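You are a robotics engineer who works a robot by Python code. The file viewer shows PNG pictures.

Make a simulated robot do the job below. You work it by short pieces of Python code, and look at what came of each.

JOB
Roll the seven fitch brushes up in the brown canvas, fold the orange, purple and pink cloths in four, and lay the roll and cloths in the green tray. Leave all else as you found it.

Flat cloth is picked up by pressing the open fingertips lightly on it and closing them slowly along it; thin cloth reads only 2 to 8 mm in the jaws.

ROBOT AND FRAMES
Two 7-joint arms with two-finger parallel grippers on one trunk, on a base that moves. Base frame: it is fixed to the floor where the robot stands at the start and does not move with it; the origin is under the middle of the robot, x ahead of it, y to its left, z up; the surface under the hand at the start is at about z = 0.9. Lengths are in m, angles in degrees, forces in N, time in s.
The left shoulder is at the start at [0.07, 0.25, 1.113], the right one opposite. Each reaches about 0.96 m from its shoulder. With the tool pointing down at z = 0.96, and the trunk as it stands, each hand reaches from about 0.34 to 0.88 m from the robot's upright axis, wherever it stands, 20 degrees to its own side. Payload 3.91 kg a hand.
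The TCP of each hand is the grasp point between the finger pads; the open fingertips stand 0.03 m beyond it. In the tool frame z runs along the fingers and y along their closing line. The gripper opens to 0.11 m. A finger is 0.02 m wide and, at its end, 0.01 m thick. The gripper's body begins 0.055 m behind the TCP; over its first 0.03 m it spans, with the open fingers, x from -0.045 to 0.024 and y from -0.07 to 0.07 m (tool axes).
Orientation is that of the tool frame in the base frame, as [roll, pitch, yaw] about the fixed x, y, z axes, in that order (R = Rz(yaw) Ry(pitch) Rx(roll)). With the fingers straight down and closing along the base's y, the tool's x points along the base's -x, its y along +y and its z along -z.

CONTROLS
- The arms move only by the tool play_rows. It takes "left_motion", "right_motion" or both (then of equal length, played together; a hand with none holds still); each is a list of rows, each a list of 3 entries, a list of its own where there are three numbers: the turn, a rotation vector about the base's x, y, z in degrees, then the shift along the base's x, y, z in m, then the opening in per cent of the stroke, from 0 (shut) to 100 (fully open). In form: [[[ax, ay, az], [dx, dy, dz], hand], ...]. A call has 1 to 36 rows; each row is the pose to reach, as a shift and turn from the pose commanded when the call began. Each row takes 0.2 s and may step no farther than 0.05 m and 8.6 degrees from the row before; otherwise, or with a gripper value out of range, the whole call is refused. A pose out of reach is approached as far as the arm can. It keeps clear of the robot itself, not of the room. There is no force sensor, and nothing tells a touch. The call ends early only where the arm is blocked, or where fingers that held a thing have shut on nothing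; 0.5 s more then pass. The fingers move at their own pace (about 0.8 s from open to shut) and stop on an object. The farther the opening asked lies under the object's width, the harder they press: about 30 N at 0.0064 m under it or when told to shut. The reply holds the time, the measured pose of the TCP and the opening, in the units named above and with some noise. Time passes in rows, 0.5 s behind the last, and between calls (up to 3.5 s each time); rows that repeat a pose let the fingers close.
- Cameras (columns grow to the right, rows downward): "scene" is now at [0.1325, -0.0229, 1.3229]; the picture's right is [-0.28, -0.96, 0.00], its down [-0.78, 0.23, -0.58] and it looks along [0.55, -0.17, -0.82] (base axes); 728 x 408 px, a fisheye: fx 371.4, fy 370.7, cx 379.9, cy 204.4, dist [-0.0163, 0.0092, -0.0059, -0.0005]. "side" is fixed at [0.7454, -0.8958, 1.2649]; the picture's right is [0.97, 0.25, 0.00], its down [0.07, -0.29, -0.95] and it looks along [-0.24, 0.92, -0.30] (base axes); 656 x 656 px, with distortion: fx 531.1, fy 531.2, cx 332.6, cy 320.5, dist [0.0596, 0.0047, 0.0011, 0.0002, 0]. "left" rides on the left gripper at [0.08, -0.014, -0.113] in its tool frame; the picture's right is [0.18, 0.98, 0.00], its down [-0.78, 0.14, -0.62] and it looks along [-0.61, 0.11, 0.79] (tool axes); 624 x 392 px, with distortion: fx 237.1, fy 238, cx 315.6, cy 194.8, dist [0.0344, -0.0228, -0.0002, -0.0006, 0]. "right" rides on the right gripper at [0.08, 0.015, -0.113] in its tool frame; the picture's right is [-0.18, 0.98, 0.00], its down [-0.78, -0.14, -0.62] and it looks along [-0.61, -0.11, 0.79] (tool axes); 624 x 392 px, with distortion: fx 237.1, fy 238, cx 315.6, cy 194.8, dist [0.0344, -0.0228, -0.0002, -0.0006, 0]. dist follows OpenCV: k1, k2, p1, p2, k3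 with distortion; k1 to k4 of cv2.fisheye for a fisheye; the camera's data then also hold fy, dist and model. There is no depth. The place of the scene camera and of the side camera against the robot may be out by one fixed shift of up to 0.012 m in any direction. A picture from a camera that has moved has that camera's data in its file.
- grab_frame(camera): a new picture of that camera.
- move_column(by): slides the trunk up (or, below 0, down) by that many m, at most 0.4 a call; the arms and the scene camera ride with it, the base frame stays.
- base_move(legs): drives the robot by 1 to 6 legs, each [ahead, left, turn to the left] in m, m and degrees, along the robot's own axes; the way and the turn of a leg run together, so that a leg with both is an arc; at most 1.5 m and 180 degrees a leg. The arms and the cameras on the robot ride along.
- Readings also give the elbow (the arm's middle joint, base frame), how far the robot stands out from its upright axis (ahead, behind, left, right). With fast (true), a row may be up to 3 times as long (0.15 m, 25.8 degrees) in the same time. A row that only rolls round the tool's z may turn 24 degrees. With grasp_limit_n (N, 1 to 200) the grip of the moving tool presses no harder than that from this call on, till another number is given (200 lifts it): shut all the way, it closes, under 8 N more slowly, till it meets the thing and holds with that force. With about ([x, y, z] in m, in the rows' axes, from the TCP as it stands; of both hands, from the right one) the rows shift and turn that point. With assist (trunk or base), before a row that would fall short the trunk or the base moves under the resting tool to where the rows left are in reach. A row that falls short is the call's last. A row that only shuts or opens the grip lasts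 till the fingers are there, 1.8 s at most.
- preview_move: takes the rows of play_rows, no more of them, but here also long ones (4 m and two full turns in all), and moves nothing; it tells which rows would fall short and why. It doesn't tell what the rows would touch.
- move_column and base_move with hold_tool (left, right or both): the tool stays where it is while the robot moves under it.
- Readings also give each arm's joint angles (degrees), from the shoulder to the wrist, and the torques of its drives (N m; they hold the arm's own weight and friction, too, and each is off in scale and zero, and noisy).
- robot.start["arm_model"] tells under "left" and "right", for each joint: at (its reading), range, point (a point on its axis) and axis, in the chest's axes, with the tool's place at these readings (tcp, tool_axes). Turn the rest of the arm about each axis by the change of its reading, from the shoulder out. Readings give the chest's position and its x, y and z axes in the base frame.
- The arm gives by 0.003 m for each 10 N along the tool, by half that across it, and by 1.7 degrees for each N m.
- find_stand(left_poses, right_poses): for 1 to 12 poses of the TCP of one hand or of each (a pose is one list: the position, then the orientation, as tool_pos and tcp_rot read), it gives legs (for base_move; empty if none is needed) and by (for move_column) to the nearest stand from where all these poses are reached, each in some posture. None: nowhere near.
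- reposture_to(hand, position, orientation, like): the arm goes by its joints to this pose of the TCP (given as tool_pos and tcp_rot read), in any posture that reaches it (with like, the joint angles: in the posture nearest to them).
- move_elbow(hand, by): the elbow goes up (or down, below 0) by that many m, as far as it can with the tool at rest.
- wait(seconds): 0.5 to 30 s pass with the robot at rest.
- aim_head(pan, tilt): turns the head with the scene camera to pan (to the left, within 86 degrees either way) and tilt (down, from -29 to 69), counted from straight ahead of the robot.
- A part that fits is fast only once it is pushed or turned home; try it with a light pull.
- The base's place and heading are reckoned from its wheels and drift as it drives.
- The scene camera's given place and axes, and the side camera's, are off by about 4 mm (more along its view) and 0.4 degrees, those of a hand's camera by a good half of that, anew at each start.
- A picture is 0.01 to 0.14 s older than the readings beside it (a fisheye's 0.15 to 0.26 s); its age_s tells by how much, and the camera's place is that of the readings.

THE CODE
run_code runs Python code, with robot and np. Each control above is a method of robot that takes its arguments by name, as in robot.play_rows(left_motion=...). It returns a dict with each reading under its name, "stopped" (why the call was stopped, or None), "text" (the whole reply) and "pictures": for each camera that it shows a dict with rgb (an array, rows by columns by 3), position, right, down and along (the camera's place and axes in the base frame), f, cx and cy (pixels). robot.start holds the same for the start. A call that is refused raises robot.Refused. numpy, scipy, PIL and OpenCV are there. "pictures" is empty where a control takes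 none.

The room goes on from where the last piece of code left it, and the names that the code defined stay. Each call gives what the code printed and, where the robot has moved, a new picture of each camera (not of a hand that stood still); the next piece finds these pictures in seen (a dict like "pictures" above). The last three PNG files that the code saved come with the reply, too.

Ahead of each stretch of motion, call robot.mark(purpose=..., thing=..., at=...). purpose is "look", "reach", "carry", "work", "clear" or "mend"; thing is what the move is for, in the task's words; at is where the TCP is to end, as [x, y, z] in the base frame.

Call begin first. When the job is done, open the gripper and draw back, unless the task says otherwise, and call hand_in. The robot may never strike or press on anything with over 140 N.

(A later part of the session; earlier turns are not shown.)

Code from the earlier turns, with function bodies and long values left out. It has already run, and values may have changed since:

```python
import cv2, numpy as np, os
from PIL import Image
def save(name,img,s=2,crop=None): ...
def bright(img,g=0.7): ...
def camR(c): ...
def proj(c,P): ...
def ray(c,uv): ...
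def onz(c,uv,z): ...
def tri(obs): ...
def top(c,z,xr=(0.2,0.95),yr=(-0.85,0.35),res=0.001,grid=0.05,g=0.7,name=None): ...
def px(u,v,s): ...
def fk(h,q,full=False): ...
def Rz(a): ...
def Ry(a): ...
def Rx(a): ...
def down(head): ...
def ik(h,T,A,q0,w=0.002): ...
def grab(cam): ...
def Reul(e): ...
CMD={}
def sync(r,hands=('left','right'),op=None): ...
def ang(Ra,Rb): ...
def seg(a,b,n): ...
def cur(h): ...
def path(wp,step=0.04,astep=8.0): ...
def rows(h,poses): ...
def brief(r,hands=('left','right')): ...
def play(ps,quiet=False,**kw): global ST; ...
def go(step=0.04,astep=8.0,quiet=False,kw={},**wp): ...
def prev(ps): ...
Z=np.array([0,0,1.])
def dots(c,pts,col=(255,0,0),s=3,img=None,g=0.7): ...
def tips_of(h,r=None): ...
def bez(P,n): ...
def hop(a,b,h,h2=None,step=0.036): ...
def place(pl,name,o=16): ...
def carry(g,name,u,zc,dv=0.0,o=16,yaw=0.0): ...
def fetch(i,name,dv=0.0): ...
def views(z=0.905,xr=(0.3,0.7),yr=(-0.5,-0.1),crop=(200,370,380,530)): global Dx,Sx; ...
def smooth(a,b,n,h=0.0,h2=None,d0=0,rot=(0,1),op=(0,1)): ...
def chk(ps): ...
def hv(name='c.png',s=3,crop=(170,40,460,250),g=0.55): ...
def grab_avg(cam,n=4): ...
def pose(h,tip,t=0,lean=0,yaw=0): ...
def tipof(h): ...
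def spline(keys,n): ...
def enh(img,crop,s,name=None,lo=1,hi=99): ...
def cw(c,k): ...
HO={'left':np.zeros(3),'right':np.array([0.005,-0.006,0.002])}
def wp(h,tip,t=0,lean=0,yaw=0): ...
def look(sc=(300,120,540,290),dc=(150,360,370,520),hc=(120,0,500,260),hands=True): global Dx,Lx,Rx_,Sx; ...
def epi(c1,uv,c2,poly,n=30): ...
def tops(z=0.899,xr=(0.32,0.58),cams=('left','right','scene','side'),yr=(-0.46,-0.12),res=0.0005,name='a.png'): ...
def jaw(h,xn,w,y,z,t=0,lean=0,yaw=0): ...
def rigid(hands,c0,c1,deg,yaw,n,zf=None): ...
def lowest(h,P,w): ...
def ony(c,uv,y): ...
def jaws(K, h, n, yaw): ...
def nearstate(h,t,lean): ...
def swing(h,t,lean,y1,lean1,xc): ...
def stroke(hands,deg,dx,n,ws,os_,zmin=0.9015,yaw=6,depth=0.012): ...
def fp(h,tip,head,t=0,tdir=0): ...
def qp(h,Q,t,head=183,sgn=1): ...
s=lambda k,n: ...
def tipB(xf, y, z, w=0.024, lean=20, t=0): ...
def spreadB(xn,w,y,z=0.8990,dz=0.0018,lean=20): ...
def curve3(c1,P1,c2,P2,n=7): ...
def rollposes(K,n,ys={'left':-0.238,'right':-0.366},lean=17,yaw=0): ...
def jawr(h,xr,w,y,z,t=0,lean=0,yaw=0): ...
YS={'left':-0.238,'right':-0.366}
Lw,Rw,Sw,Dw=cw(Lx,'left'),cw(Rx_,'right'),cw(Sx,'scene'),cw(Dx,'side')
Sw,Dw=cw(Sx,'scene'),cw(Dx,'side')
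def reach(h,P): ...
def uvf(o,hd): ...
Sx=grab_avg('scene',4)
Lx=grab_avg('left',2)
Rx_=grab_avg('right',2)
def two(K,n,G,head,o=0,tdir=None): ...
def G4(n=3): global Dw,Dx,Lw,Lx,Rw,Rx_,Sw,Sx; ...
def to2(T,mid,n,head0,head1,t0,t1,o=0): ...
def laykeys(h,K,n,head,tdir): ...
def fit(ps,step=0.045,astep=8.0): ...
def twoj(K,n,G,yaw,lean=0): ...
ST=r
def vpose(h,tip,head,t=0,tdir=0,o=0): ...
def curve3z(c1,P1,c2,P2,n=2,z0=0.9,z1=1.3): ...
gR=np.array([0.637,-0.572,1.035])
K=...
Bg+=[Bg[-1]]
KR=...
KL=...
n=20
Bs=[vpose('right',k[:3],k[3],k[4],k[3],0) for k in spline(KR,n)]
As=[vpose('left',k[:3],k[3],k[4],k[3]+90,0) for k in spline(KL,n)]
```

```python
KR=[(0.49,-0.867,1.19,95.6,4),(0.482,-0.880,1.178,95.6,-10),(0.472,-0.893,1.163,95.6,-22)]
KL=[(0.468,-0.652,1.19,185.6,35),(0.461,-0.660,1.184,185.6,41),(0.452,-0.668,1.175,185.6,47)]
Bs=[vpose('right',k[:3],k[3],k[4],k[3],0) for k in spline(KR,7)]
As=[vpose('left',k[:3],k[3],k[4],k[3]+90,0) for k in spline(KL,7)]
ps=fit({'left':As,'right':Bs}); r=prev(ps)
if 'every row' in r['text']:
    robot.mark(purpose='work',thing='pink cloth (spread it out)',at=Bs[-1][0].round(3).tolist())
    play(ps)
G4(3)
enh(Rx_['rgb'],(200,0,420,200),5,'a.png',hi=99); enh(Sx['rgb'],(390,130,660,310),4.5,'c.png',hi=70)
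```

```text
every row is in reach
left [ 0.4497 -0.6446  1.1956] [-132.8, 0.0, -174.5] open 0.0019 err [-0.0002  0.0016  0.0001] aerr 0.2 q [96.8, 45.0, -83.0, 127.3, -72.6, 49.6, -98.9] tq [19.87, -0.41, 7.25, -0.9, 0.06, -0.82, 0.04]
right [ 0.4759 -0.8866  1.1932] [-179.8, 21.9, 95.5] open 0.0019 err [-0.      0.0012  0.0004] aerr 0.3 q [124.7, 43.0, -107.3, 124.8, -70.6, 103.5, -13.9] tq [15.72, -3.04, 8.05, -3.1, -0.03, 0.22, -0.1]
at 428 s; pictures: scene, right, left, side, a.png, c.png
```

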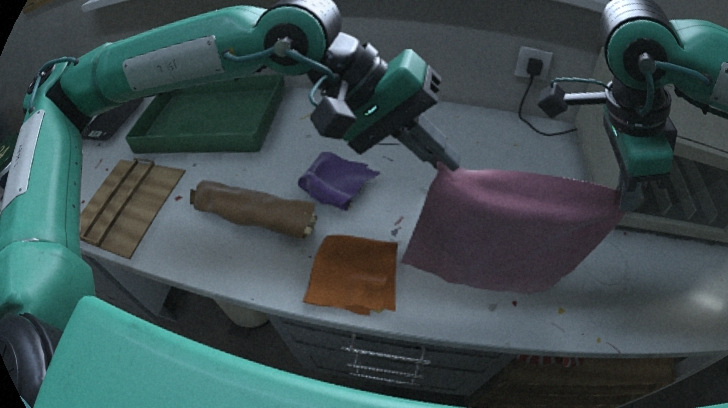

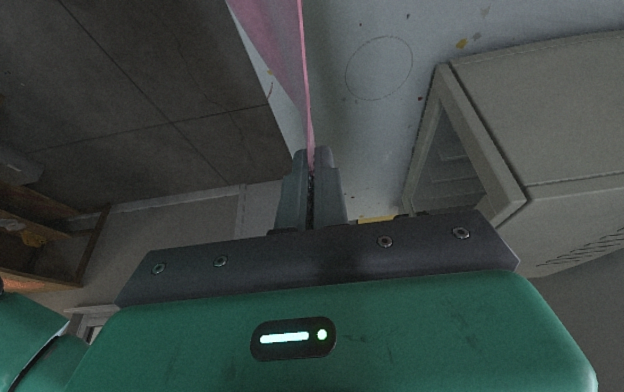

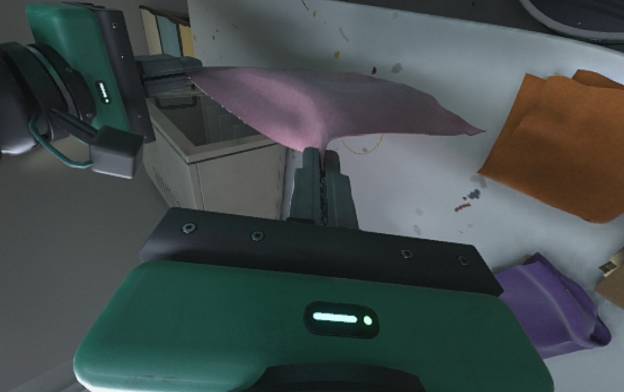

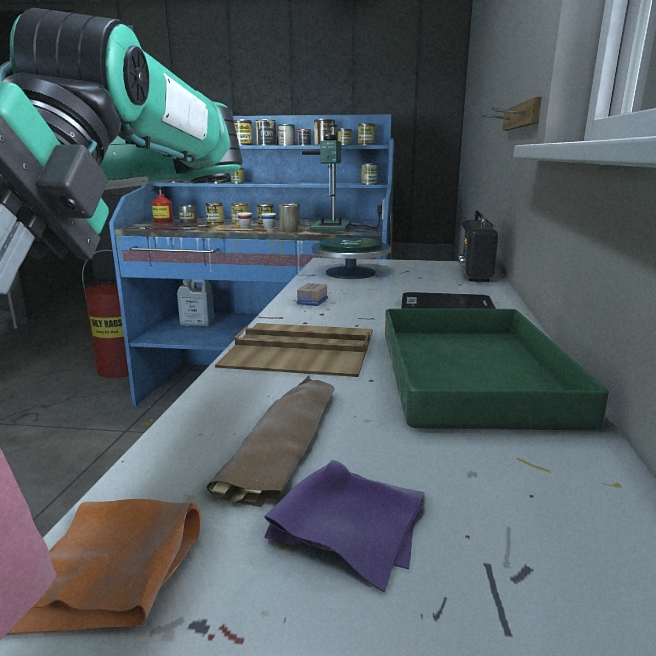

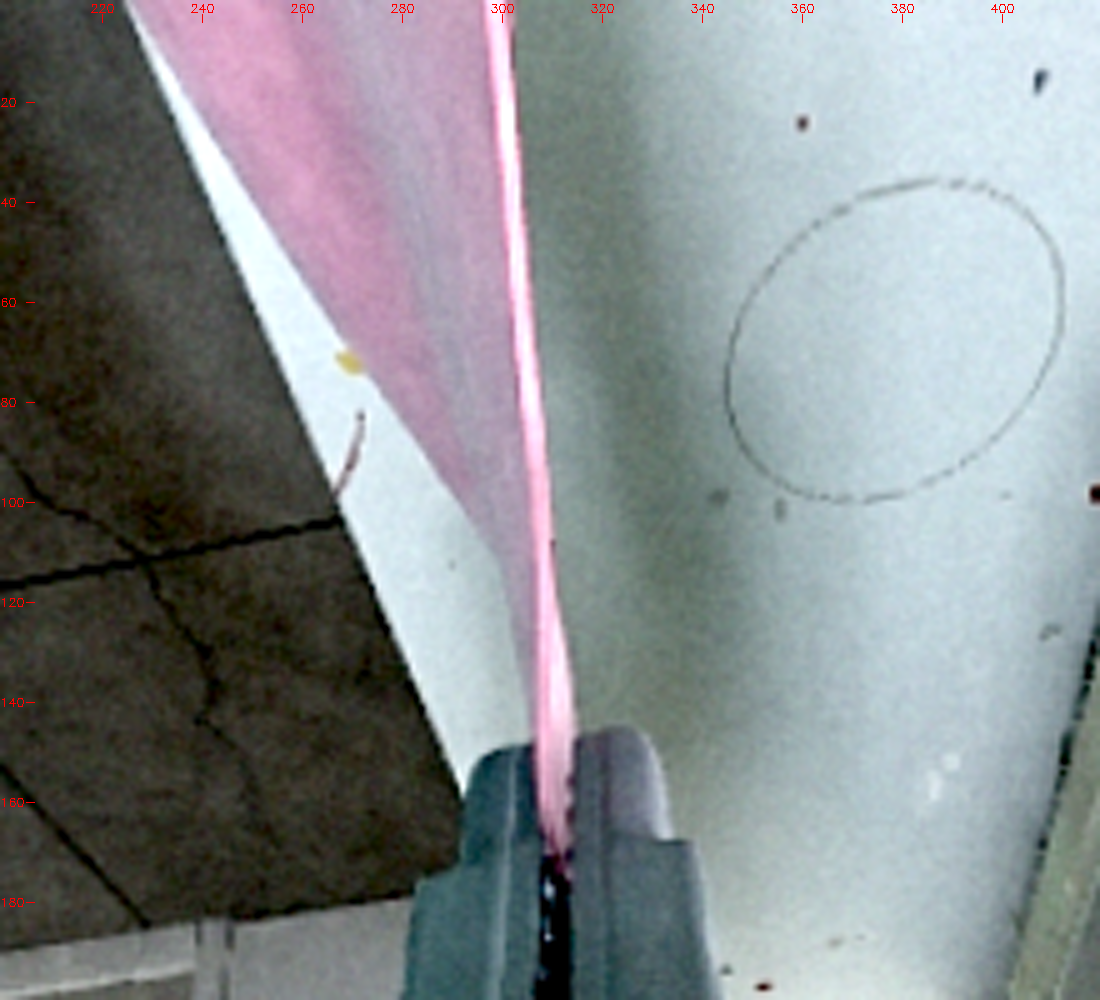

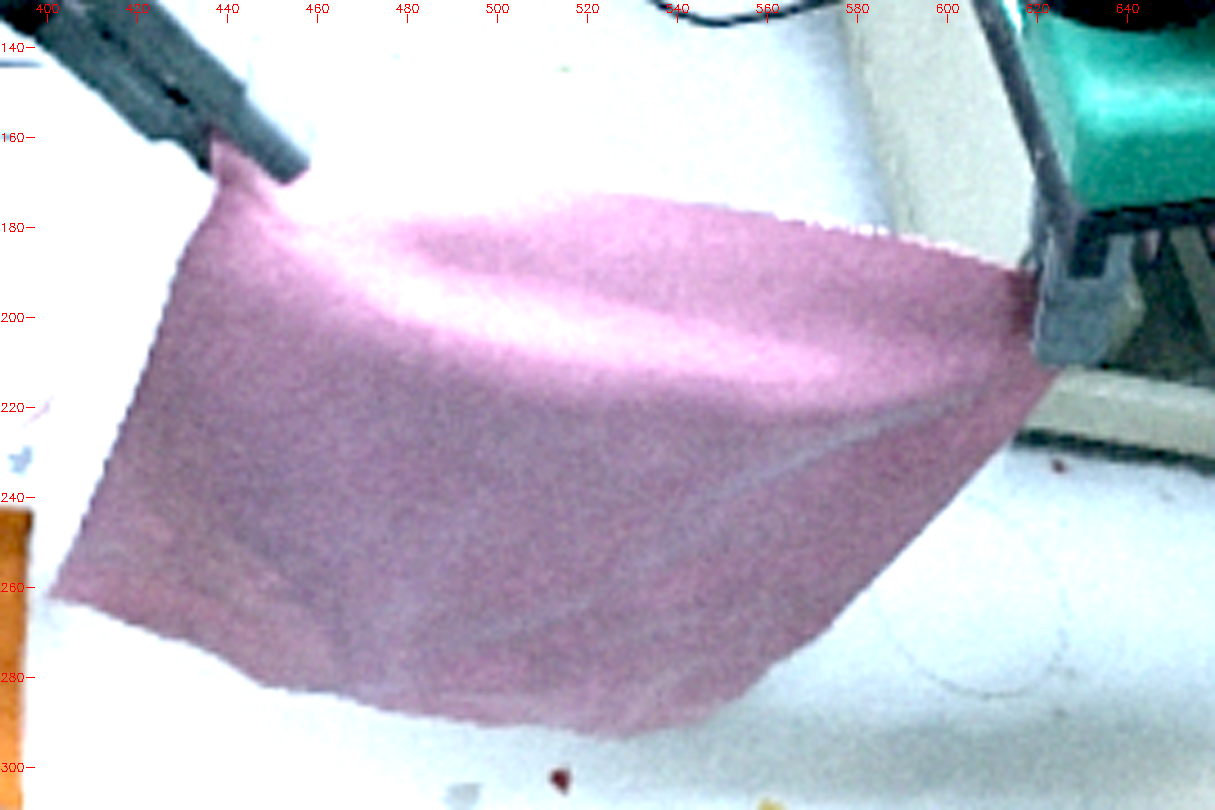

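```python
hk=5.6; uk,vk=uvf(0,hk)
L0=tipof('left'); R0=tipof('right')-HO['right']
# du, dv, dz, left lean, right tilt
K=[(0,0,0,47,0),(-0.022,-0.028,-0.012,47,0),(0.012,-0.036,-0.048,47,-2),(0.085,-0.036,-0.100,46,-6),(0.160,-0.036,-0.158,44,-11),(0.225,-0.036,-0.215,41,-16),(0.270,-0.036,-0.255,38,-20)]
As=[];Bs=[]
for k in spline(K,20):
    d=k[0]*uk+k[1]*vk+Z*k[2]
    As.append(vpose('left',L0+d+Z*(-0.007*k[2]/-0.255),185.6,k[3],275.6))
    Bs.append(wp('right',R0+d+Z*(0.003*k[2]/-0.255),k[4],-22,hk)+(0,))
ps=fit({'left':As,'right':Bs}); chk(ps); r=prev(ps); print(lowest('left',As[-1],0.002),lowest('right',Bs[-1],0.002),As[-1][0],Bs[-1][0])
if 'every row' in r['text']:
    robot.mark(purpose='work',thing='pink cloth (lay it flat)',at=Bs[-1][0].round(3).tolist())
    play(ps)
G4(3); tops(z=0.899,xr=(0.38,0.80),yr=(-0.98,-0.56),res=0.0007,cams=('left','scene'),name='a.png')
```

```text
left 20 max step 0.029 max turn 1.0
right 20 max step 0.029 max turn 1.6
every row is in reach
[0.9062, 0.9357] [0.9037, 0.9513] [ 0.7224 -0.6591  0.9366] [ 0.7576 -0.8964  0.9391]
left [ 0.7217 -0.6578  0.9362] [-141.8, 0.0, -174.2] open 0.0019 err [-0.0007  0.0013 -0.0004] aerr 0.3 q [75.6, 18.7, -89.2, 67.5, -71.8, 54.1, -142.1] tq [29.02, 0.96, 7.45, 2.86, 0.37, -0.33, -0.01]
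right [ 0.7574 -0.8952  0.9392] [-158.9, 20.6, 103.2] open 0.0019 err [-0.0002  0.0012  0.0001] aerr 0.3 q [90.5, 16.9, -118.6, 50.8, -80.4, 96.1, -62.2] tq [26.76, -0.28, 6.69, -2.45, 0.0, 0.39, -0.1]
at 432 s; pictures: scene, right, left, side, a.png
```

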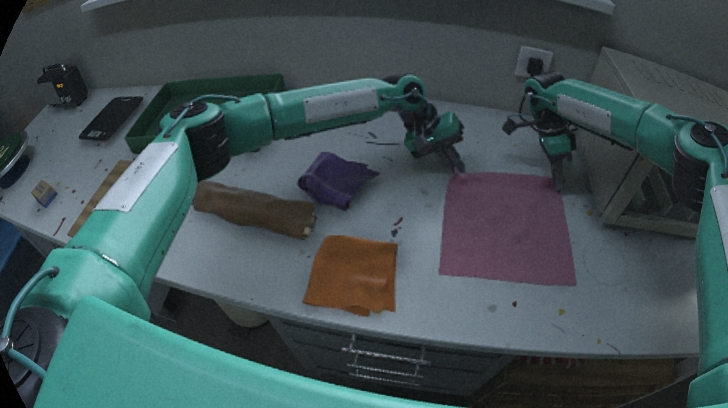

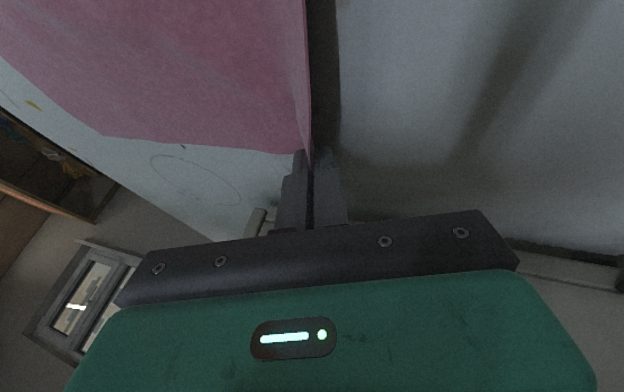

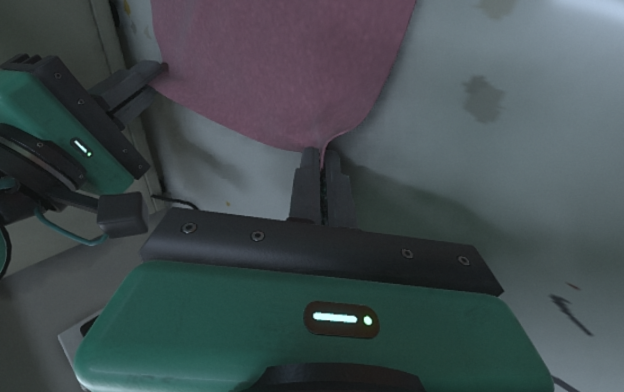

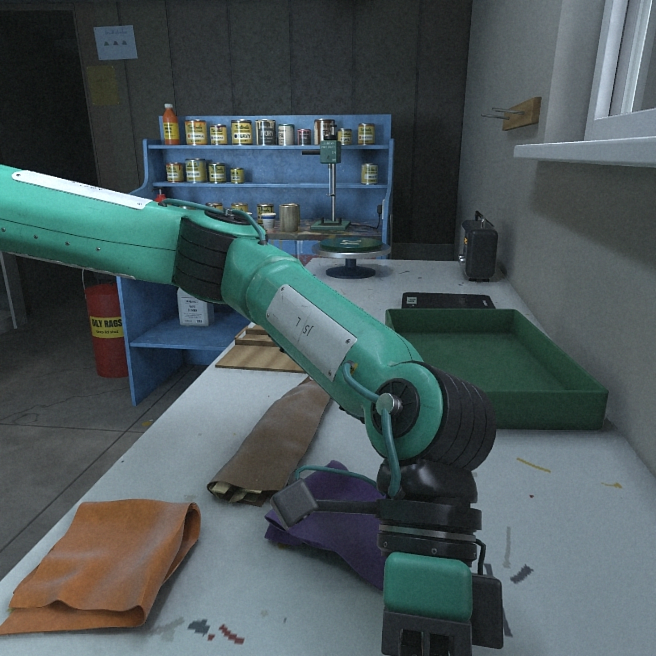

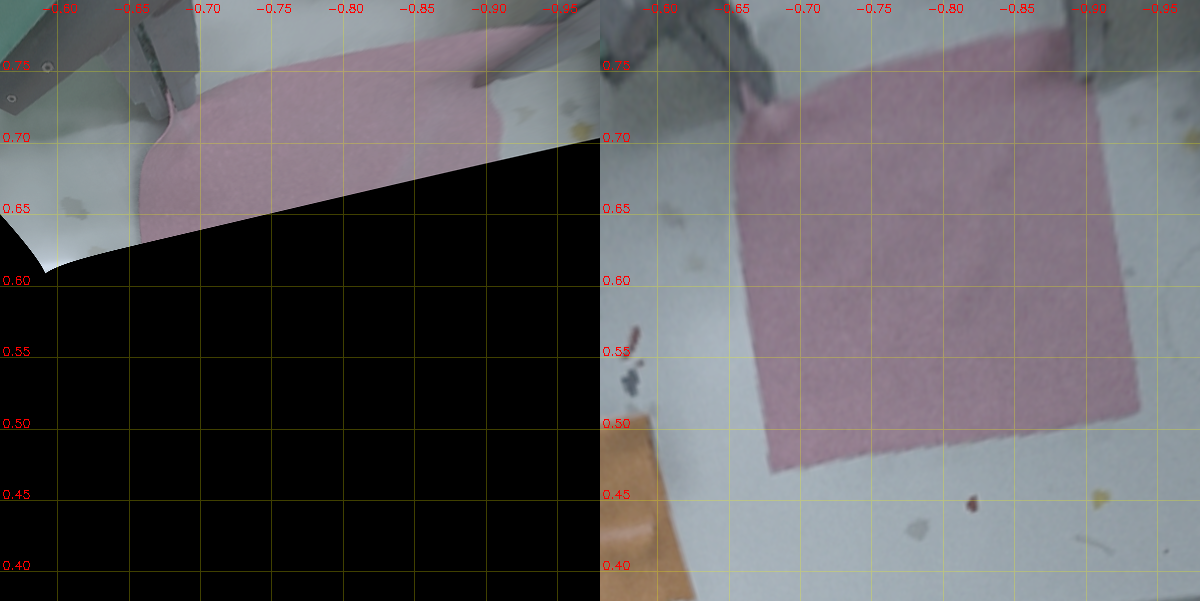

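```python
L0=tipof('left'); R0=tipof('right')-HO['right']
KL=[(0,0,0,38,0),(0,0.004,0.003,38,18),(0.002,0.017,0.008,37,34),(0.003,0.032,0.026,32,42),(-0.004,0.036,0.055,24,50)]
As=[vpose('left',L0+k[0]*uk+k[1]*vk+Z*k[2],185.6,k[3],275.6,max(0,k[4])) for k in spline(KL,7)]
KR=[(0,0,0,-20,-22,0),(0.004,0,0.002,-20,-22,18),(0.016,0,0.006,-20,-21,34),(0.028,0,0.026,-18,-18,42),(0.024,0,0.055,-14,-14,50)]
Bs=[wp('right',R0+k[0]*uk+k[1]*vk+Z*k[2],k[3],k[4],hk)+(max(0,k[5]),) for k in spline(KR,7)]
hq=8.6; PA={'left':np.array([0.603,-0.672,0]),'right':np.array([0.642,-0.906,0])}
hov={h:wp(h,PA[h]+Z*0.935,0,0,hq)+(64,) for h in PA}
A2=smooth(As[-1],hov['left'],12,0.025,0.04); B2=smooth(Bs[-1],hov['right'],12,0.025,0.04,rot=(0,0.6))
ps=fit({'left':As+A2,'right':Bs+B2}); chk(ps); r=prev(ps)
if 'every row' in r['text']:
    robot.mark(purpose='clear',thing='pink cloth',at=Bs[-1][0].round(3).tolist())
    play({h:ps[h][:7] for h in ps},quiet=True)
    robot.mark(purpose='reach',thing='pink cloth (centre of its side edges)',at=hov['right'][0].round(3).tolist())
    play({h:ps[h][7:] for h in ps})
G4(3); tops(z=0.899,xr=(0.42,0.82),yr=(-0.98,-0.60),res=0.0007,cams=('left','right','scene'),name='a.png')
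```

```text
left 19 max step 0.020 max turn 7.9
right 19 max step 0.019 max turn 3.5
every row is in reach
left [ 0.6022 -0.6716  0.9651] [179.9, -0.1, -81.2] open 0.0698 err [-0.0008  0.0004  0.0001] aerr 0.2 q [96.2, 11.1, -111.2, 88.1, -82.9, 70.1, -12.1] tq [26.32, 1.21, 7.75, -0.41, -0.02, 0.01, -0.09]
right [ 0.6475 -0.9108  0.9672] [-180.0, 0.2, 98.4] open 0.0707 err [0.0005 0.0012 0.0002] aerr 0.3 q [97.9, 46.0, -113.5, 98.3, -87.3, 71.7, -42.0] tq [20.97, -1.3, 9.89, -0.79, 0.18, -0.04, -0.02]
at 438 s; pictures: scene, right, left, side, a.png
```

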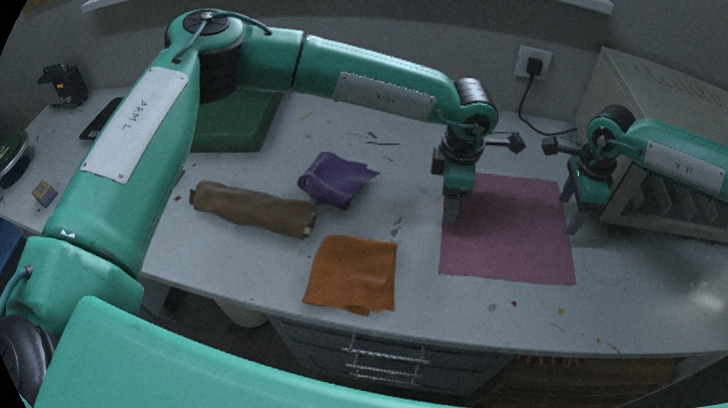

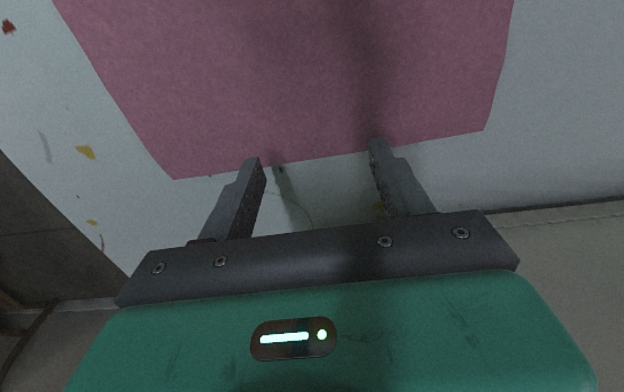

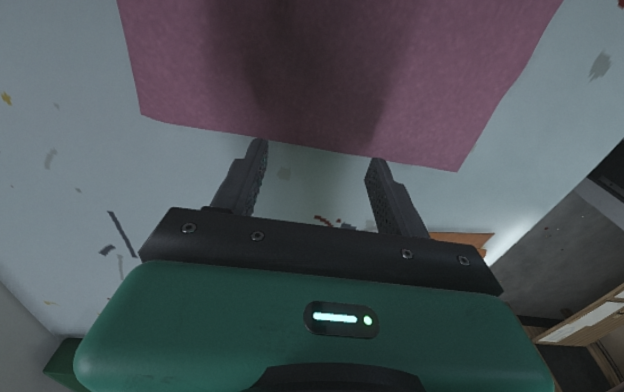

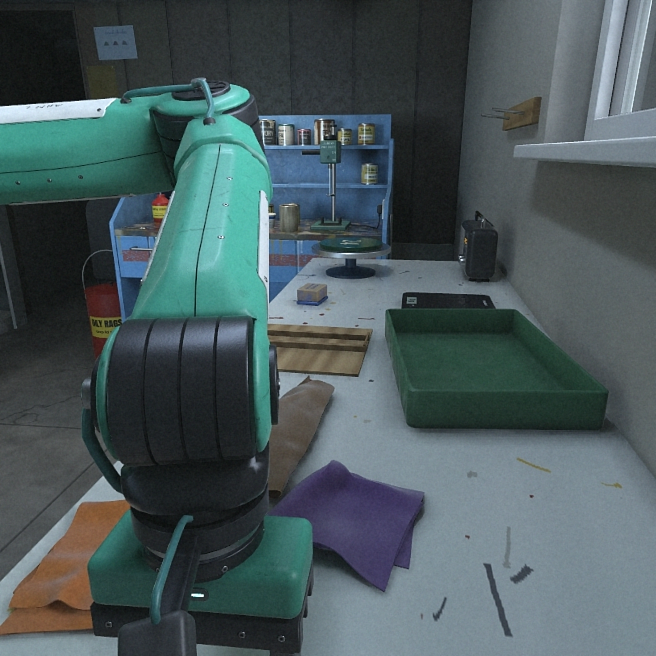

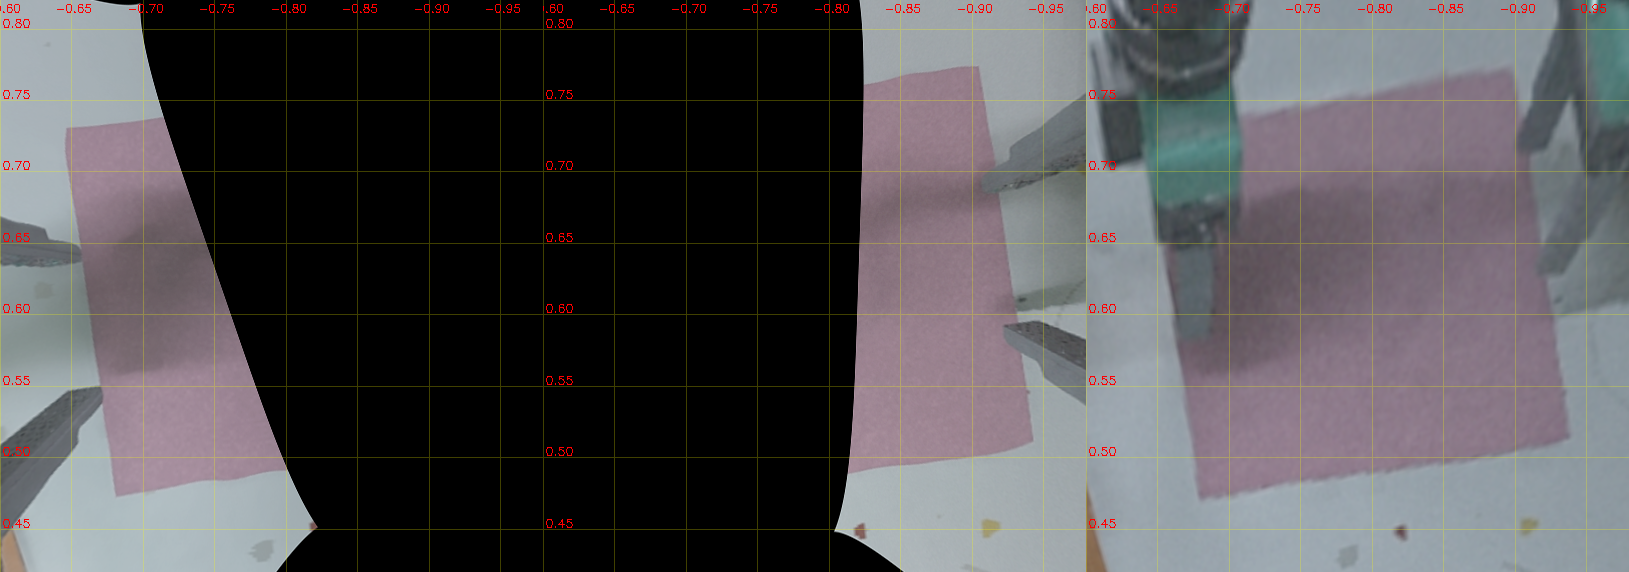

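```python
hq=8.2; uq,vq=uvf(0,hq); PA={'left':np.array([0.6045,-0.679,0]),'right':np.array([0.6405,-0.910,0])}
ps={h:[wp(h,(PA[h]*f+(tipof(h)-HO[h])*[1,1,0]*(1-f))+Z*z,0,0,hq)+(64,) for z,f in ((0.92,0.6),(0.906,1),(0.899,1),(0.8960,1))] for h in PA}
robot.mark(purpose='reach',thing='pink cloth (centre of its side edges)',at=ps['left'][-1][0].round(3).tolist())
r=play(ps); ez={h:r[h+'_tool_pos'][2]-CMD[h]['p'][2] for h in PA}; print(ez)
zc={h:0.8960+np.clip(ez[h]-0.0027,-0.002,0.002) for h in PA}
ps={h:[wp(h,PA[h]+Z*(zc[h]+0.0004*k/11),0,0,hq)+(64*(1-k/11),) for k in list(range(1,12))+[11]] for h in PA}
robot.mark(purpose='work',thing='pink cloth (fold in half)',at=ps['left'][-1][0].round(3).tolist())
play(ps)
if min(ST['left_opening'],ST['right_opening'])>0.001:
    K=[(0,0,0.897,0,0),(0.0,0.001,0.925,0,0),(0.006,0.004,0.98,0,0),(0.012,0.008,1.016,0,0)]
    play(twoj(K,8,PA,hq))
G4(2); enh(Sx['rgb'],(420,130,660,290),5,'a.png',hi=70)
```

```text
left [ 0.6043 -0.6787  0.9293] [179.9, -0.1, -81.7] open 0.0698 err [-0.0002  0.0003  0.0033] aerr 0.2 q [93.4, 8.9, -113.3, 85.2, -84.4, 67.5, -12.9] tq [21.35, 0.15, 5.18, -0.19, 0.04, -0.09, -0.02]
right [ 0.6455 -0.9147  0.9306] [179.9, 0.2, 98.5] open 0.0707 err [0.     0.0013 0.0026] aerr 0.4 q [94.4, 45.6, -114.5, 97.1, -89.9, 68.5, -42.0] tq [17.79, -0.92, 8.03, 0.14, 0.37, -0.03, -0.02]
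{'left': np.float64(0.0032999999999999696), 'right': np.float64(0.0025999999999999357)}
left [ 0.6038 -0.6793  0.9293] [-180.0, 0.0, -81.9] open 0.0026 err [-0.0007 -0.0003  0.0023] aerr 0.1 q [93.5, 8.9, -113.3, 85.4, -84.5, 67.5, -12.7] tq [23.01, 1.56, 4.63, 0.03, -0.03, 0.21, -0.03]
right [ 0.6457 -0.9147  0.9306] [180.0, -0.2, 98.4] open 0.0035 err [0.0002 0.0013 0.0023] aerr 0.3 q [94.3, 45.8, -114.3, 97.0, -89.6, 68.3, -42.3] tq [18.22, 0.73, 7.98, -0.57, -0.21, 0.16, -0.08]
left [ 0.6152 -0.669   1.0465] [179.9, 0.1, -81.8] open 0.0026 err [-0.      0.0004  0.0005] aerr 0.1 q [102.0, 12.0, -106.9, 87.1, -77.4, 76.5, -15.5] tq [26.71, 2.23, 7.29, -1.19, 0.03, 0.37, -0.02]
right [ 0.6565 -0.9055  1.0485] [-179.9, -0.2, 98.4] open 0.0035 err [0.0003 0.0009 0.0005] aerr 0.3 q [103.7, 46.2, -109.6, 97.7, -81.8, 79.2, -43.6] tq [20.29, -0.89, 10.11, -1.67, -0.09, 0.0, -0.05]
at 446 s; pictures: scene, right, left, side, a.png
```

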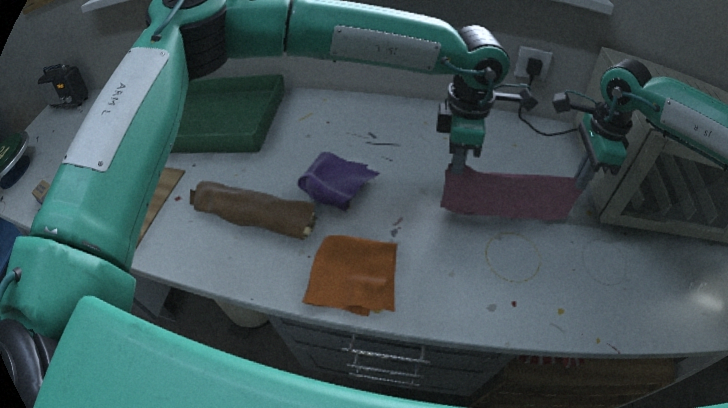

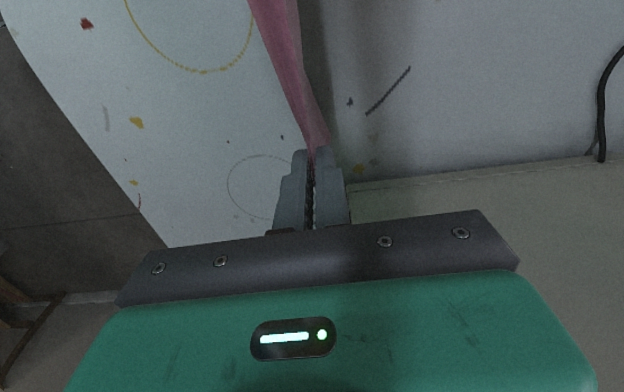

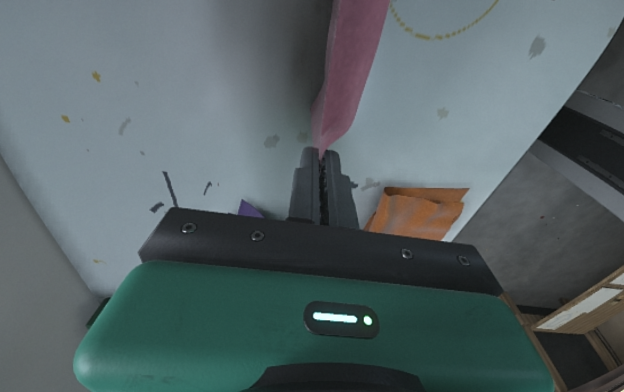

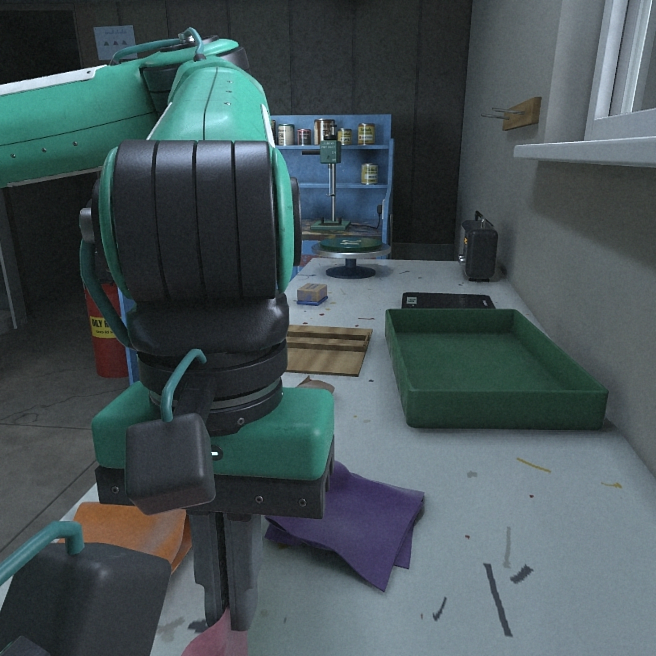

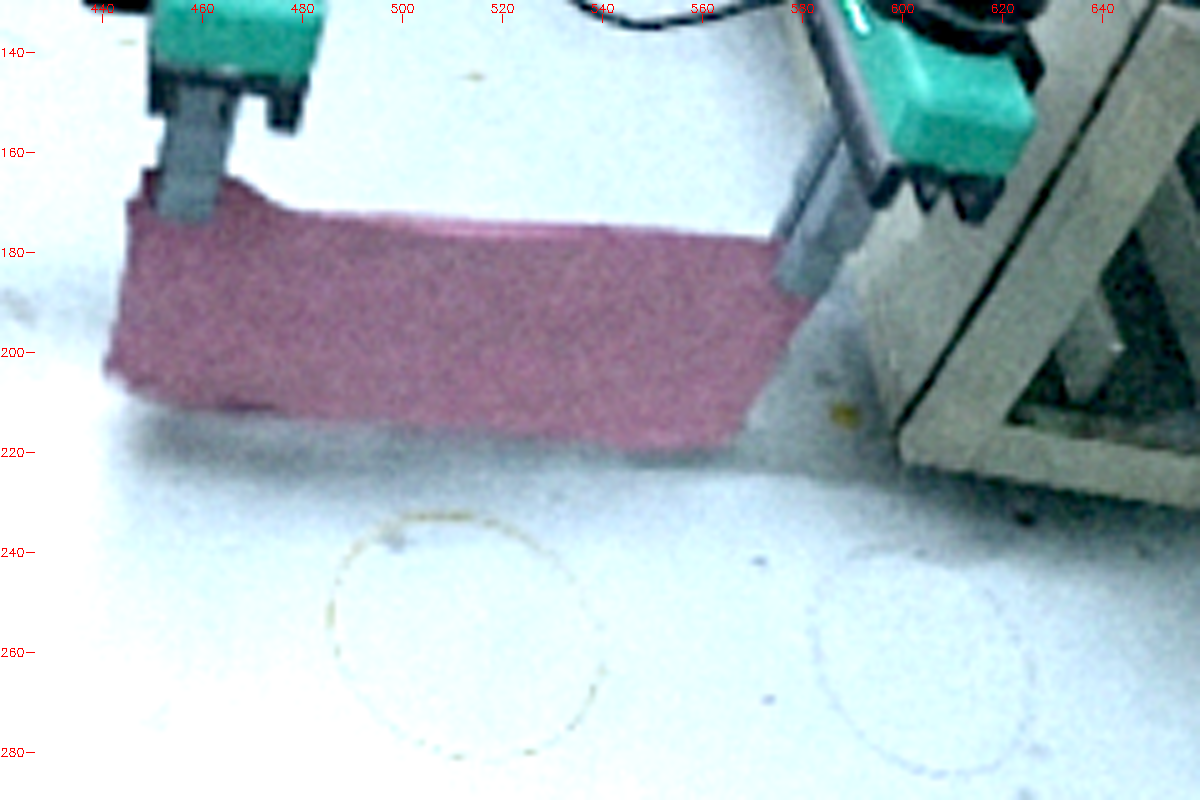

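```python
P0_={h:(tipof(h)-HO[h])*[1,1,0] for h in YS}
K=[(0,0,1.016,0,0),(-0.020,0,1.003,7,0),(-0.054,0,0.977,16,0),(-0.088,0,0.945,25,0),(-0.114,0,0.911,31,0)]
ps=twoj(K,10,P0_,hq)
K2=[(-0.114,0,0.911,31,0),(-0.118,0,0.914,31,18),(-0.130,0,0.919,31,32),(-0.141,0,0.936,28,40),(-0.135,0,0.97,18,46)]
p2=twoj(K2,8,P0_,hq); ps={h:ps[h]+[ps[h][-1]]+p2[h] for h in ps}; chk(ps); r=prev(ps)
if 'every row' in r['text']:
    robot.mark(purpose='work',thing='pink cloth (fold in half)',at=ps['left'][9][0].round(3).tolist())
    play({h:ps[h][:11] for h in ps},quiet=True)
    robot.mark(purpose='clear',thing='pink cloth',at=ps['left'][-1][0].round(3).tolist())
    play({h:ps[h][11:] for h in ps})
G4(3); tops(z=0.902,xr=(0.44,0.70),yr=(-0.98,-0.62),res=0.0007,cams=('left','right','scene'),name='a.png')
```

```text
left 19 max step 0.022 max turn 6.1
right 19 max step 0.022 max turn 6.1
every row is in reach
left [ 0.4719 -0.6885  0.9979] [-162.2, -0.3, -82.0] open 0.0506 err [-0.0005  0.0014 -0.0006] aerr 0.4 q [105.5, 9.1, -114.6, 118.7, -104.7, 69.9, 25.1] tq [21.43, 1.66, 6.49, -0.24, -0.4, 0.33, 0.08]
right [ 0.5135 -0.9261  1.0014] [162.3, -0.1, 98.2] open 0.0505 err [0.0001 0.0008 0.0009] aerr 0.3 q [103.6, 63.2, -117.3, 133.4, -113.6, 68.5, -17.5] tq [13.97, -2.39, 8.36, 0.67, -0.23, -0.31, -0.02]
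at 450 s; pictures: scene, right, left, side, a.png
```

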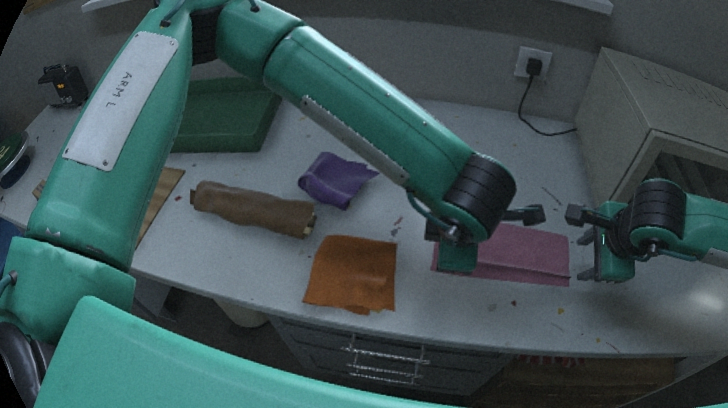

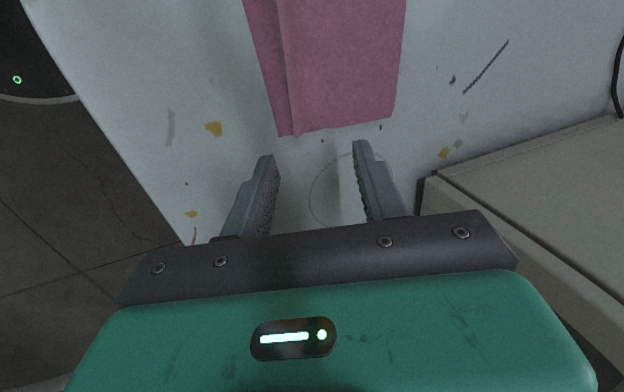

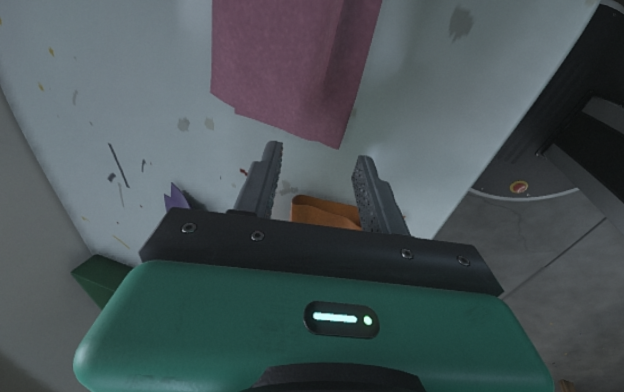

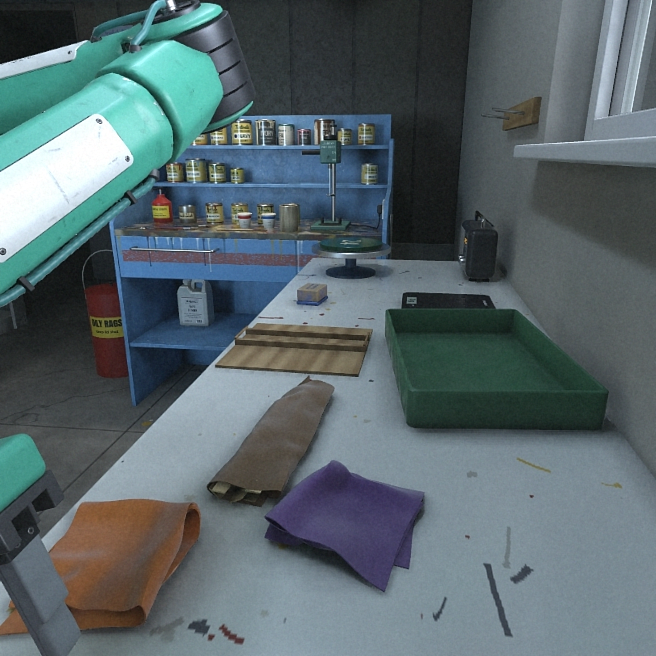

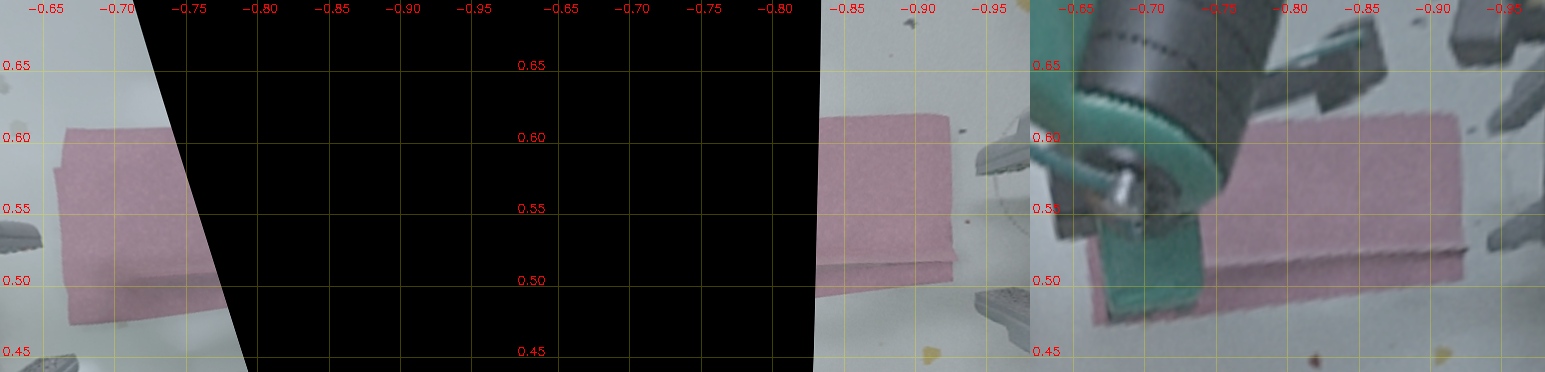

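```python
def pair(h,c,hd_,half,lean=0,ldir=90,spread=14):
    """two hands on one crease along heading hd_: left near, right far; lean turns the fingers toward heading hd_+ldir"""
    uu,_=uvf(0,hd_); sg=-1 if h=='left' else 1
    R=Rz(hd_)@Rx(lean if ldir==90 else -lean)@Ry(sg*spread)@down(180 if h=='left' else 0)
    tip=np.array(c,float)+sg*half*uu
    return tip+HO[h]-0.03*R[:,2],R
cP=np.array([0.5505,-0.7935,0]); hs_=4.0; o0=64
print(pair('left',cP,hs_,0.0375)[1][:,2],pair('right',cP,hs_,0.0375)[1][:,2],pair('left',cP,hs_,0.0375,30,-90)[1][:,2])
hov={h:pair(h,cP+Z*0.925,hs_,0.0375)+(o0,) for h in YS}
A=smooth(cur('left'),hov['left'],15,0.02,0.05,rot=(0,0.85),d0=2); B=smooth(cur('right'),hov['right'],15,0.03,0.06,rot=(0,0.85))
ps=fit({'left':A,'right':B}); chk(ps)
Kl=[(0,0.90,0),(0,1.02,0),(0.02,1.003,7),(0.054,0.977,16),(0.088,0.945,25),(0.114,0.914,31)]
_,vs_=uvf(0,hs_)
r=prev({h:ps[h]+[pair(h,cP+k[0]*vs_+Z*k[1],hs_,0.0375,k[2],-90)+(0,) for k in Kl] for h in YS})
```

```text
[ 0.2413  0.0169 -0.9703] [-0.2413 -0.0169 -0.9703] [ 0.2752 -0.4671 -0.8403]
left 15 max step 0.015 max turn 7.4
right 15 max step 0.018 max turn 7.7
every row is in reach
at 450 s; pictures: scene, side
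```

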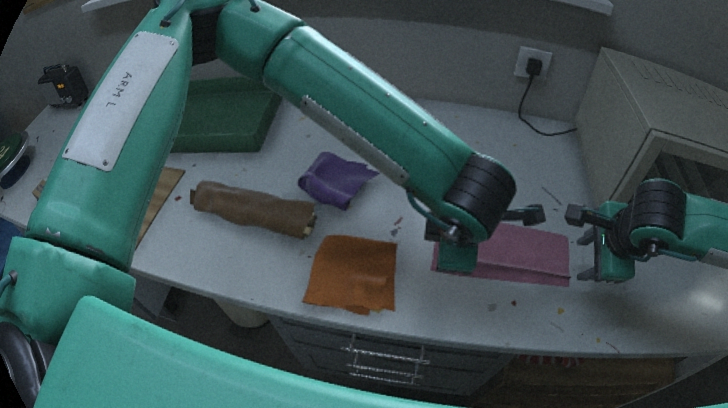

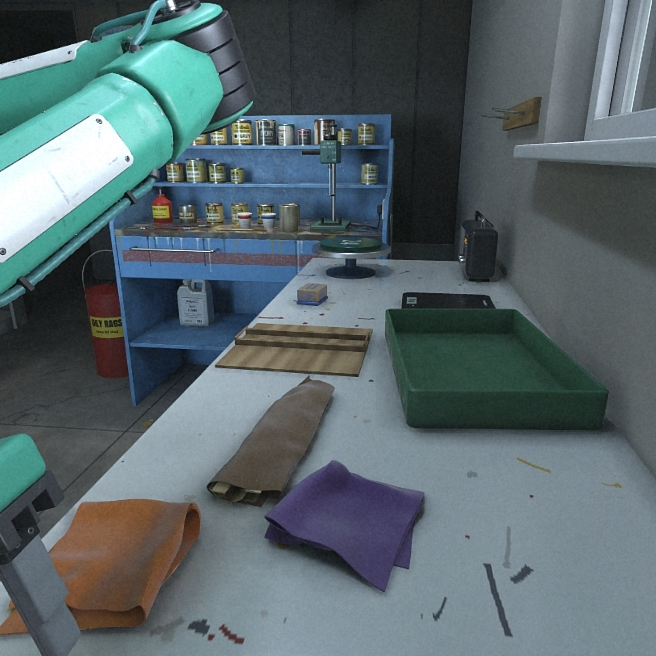

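```python
for h in YS: ps[h]+= [pair(h,cP+Z*z,hs_,0.0375)+(o0,) for z in (0.912,0.904,0.8996)]
robot.mark(purpose='reach',thing='pink cloth (middle of the doubled strip)',at=ps['left'][-1][0].round(3).tolist())
r=play(ps); ez={h:r[h+'_tool_pos'][2]-CMD[h]['p'][2] for h in YS}; print(ez)
zc={h:0.8996+np.clip(ez[h]-0.0024,-0.002,0.002) for h in YS}
ps={h:[pair(h,cP+Z*(zc[h]+0.0004*k/11),hs_,0.0375)+(o0*(1-k/11),) for k in list(range(1,12))+[11]] for h in YS}
robot.mark(purpose='work',thing='pink cloth (fold in four)',at=ps['left'][-1][0].round(3).tolist())
play(ps)
if min(ST['left_opening'],ST['right_opening'])>0.001:
    play({h:[pair(h,cP+Z*(0.9005+0.12*s(k,8))-vs_*0.012*s(k,8),hs_,0.0375)+(0,) for k in range(1,9)] for h in YS})
G4(3); enh(Sx['rgb'],(440,150,620,300),6,'a.png',hi=70); Image.fromarray(np.hstack([enh(Lx['rgb'],(220,20,420,220),4,hi=90),enh(Rx_['rgb'],(220,20,420,220),4,hi=90)])).save('b.png')
```

```text
left [ 0.505  -0.7965  0.9314] [-180.0, 13.8, -176.0] open 0.0706 err [-0.0009  0.0001  0.0027] aerr 0.2 q [100.4, -7.6, -118.8, 97.3, -98.1, 62.1, -73.7] tq [19.75, 2.96, 3.87, 0.41, 0.22, 0.12, -0.01]
right [ 0.6002 -0.7954  0.9331] [179.8, 14.2, 4.0] open 0.0707 err [0.0001 0.001  0.0024] aerr 0.3 q [90.9, 31.4, -109.8, 92.3, -77.5, 77.8, 58.9] tq [20.51, -0.05, 8.34, -0.48, 0.09, -0.13, -0.12]
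{'left': np.float64(0.0026911282117201285), 'right': np.float64(0.0023911282117201615)}
left [ 0.5058 -0.7967  0.9315] [179.8, 13.7, -176.0] open 0.0033 err [-0.0001 -0.0001  0.0021] aerr 0.4 q [100.4, -7.7, -118.7, 97.1, -97.8, 62.4, -73.9] tq [19.69, 2.53, 5.06, 0.25, 0.1, -0.16, 0.01]
right [ 0.6007 -0.7951  0.9344] [-179.6, 14.0, 4.0] open 0.0088 err [0.0006 0.0013 0.0033] aerr 0.4 q [90.8, 31.8, -109.5, 92.5, -77.4, 77.5, 58.8] tq [20.35, 1.0, 7.4, 0.15, -0.09, 0.1, -0.06]
left [ 0.5059 -0.8077  1.0498] [179.8, 13.7, -176.0] open 0.0033 err [-0.0008  0.0009  0.0002] aerr 0.4 q [110.2, -5.4, -109.2, 98.8, -86.7, 69.3, -79.0] tq [22.67, 5.27, 7.45, -1.57, -0.19, 0.08, -0.08]
right [ 0.601  -0.8078  1.0525] [-179.7, 14.1, 3.9] open 0.0086 err [0.     0.0005 0.0009] aerr 0.4 q [101.2, 35.0, -106.1, 96.2, -69.5, 86.3, 59.3] tq [21.66, -0.4, 9.58, -1.11, 0.28, 0.05, -0.06]
at 463 s; pictures: scene, right, left, side, a.png, b.png
```

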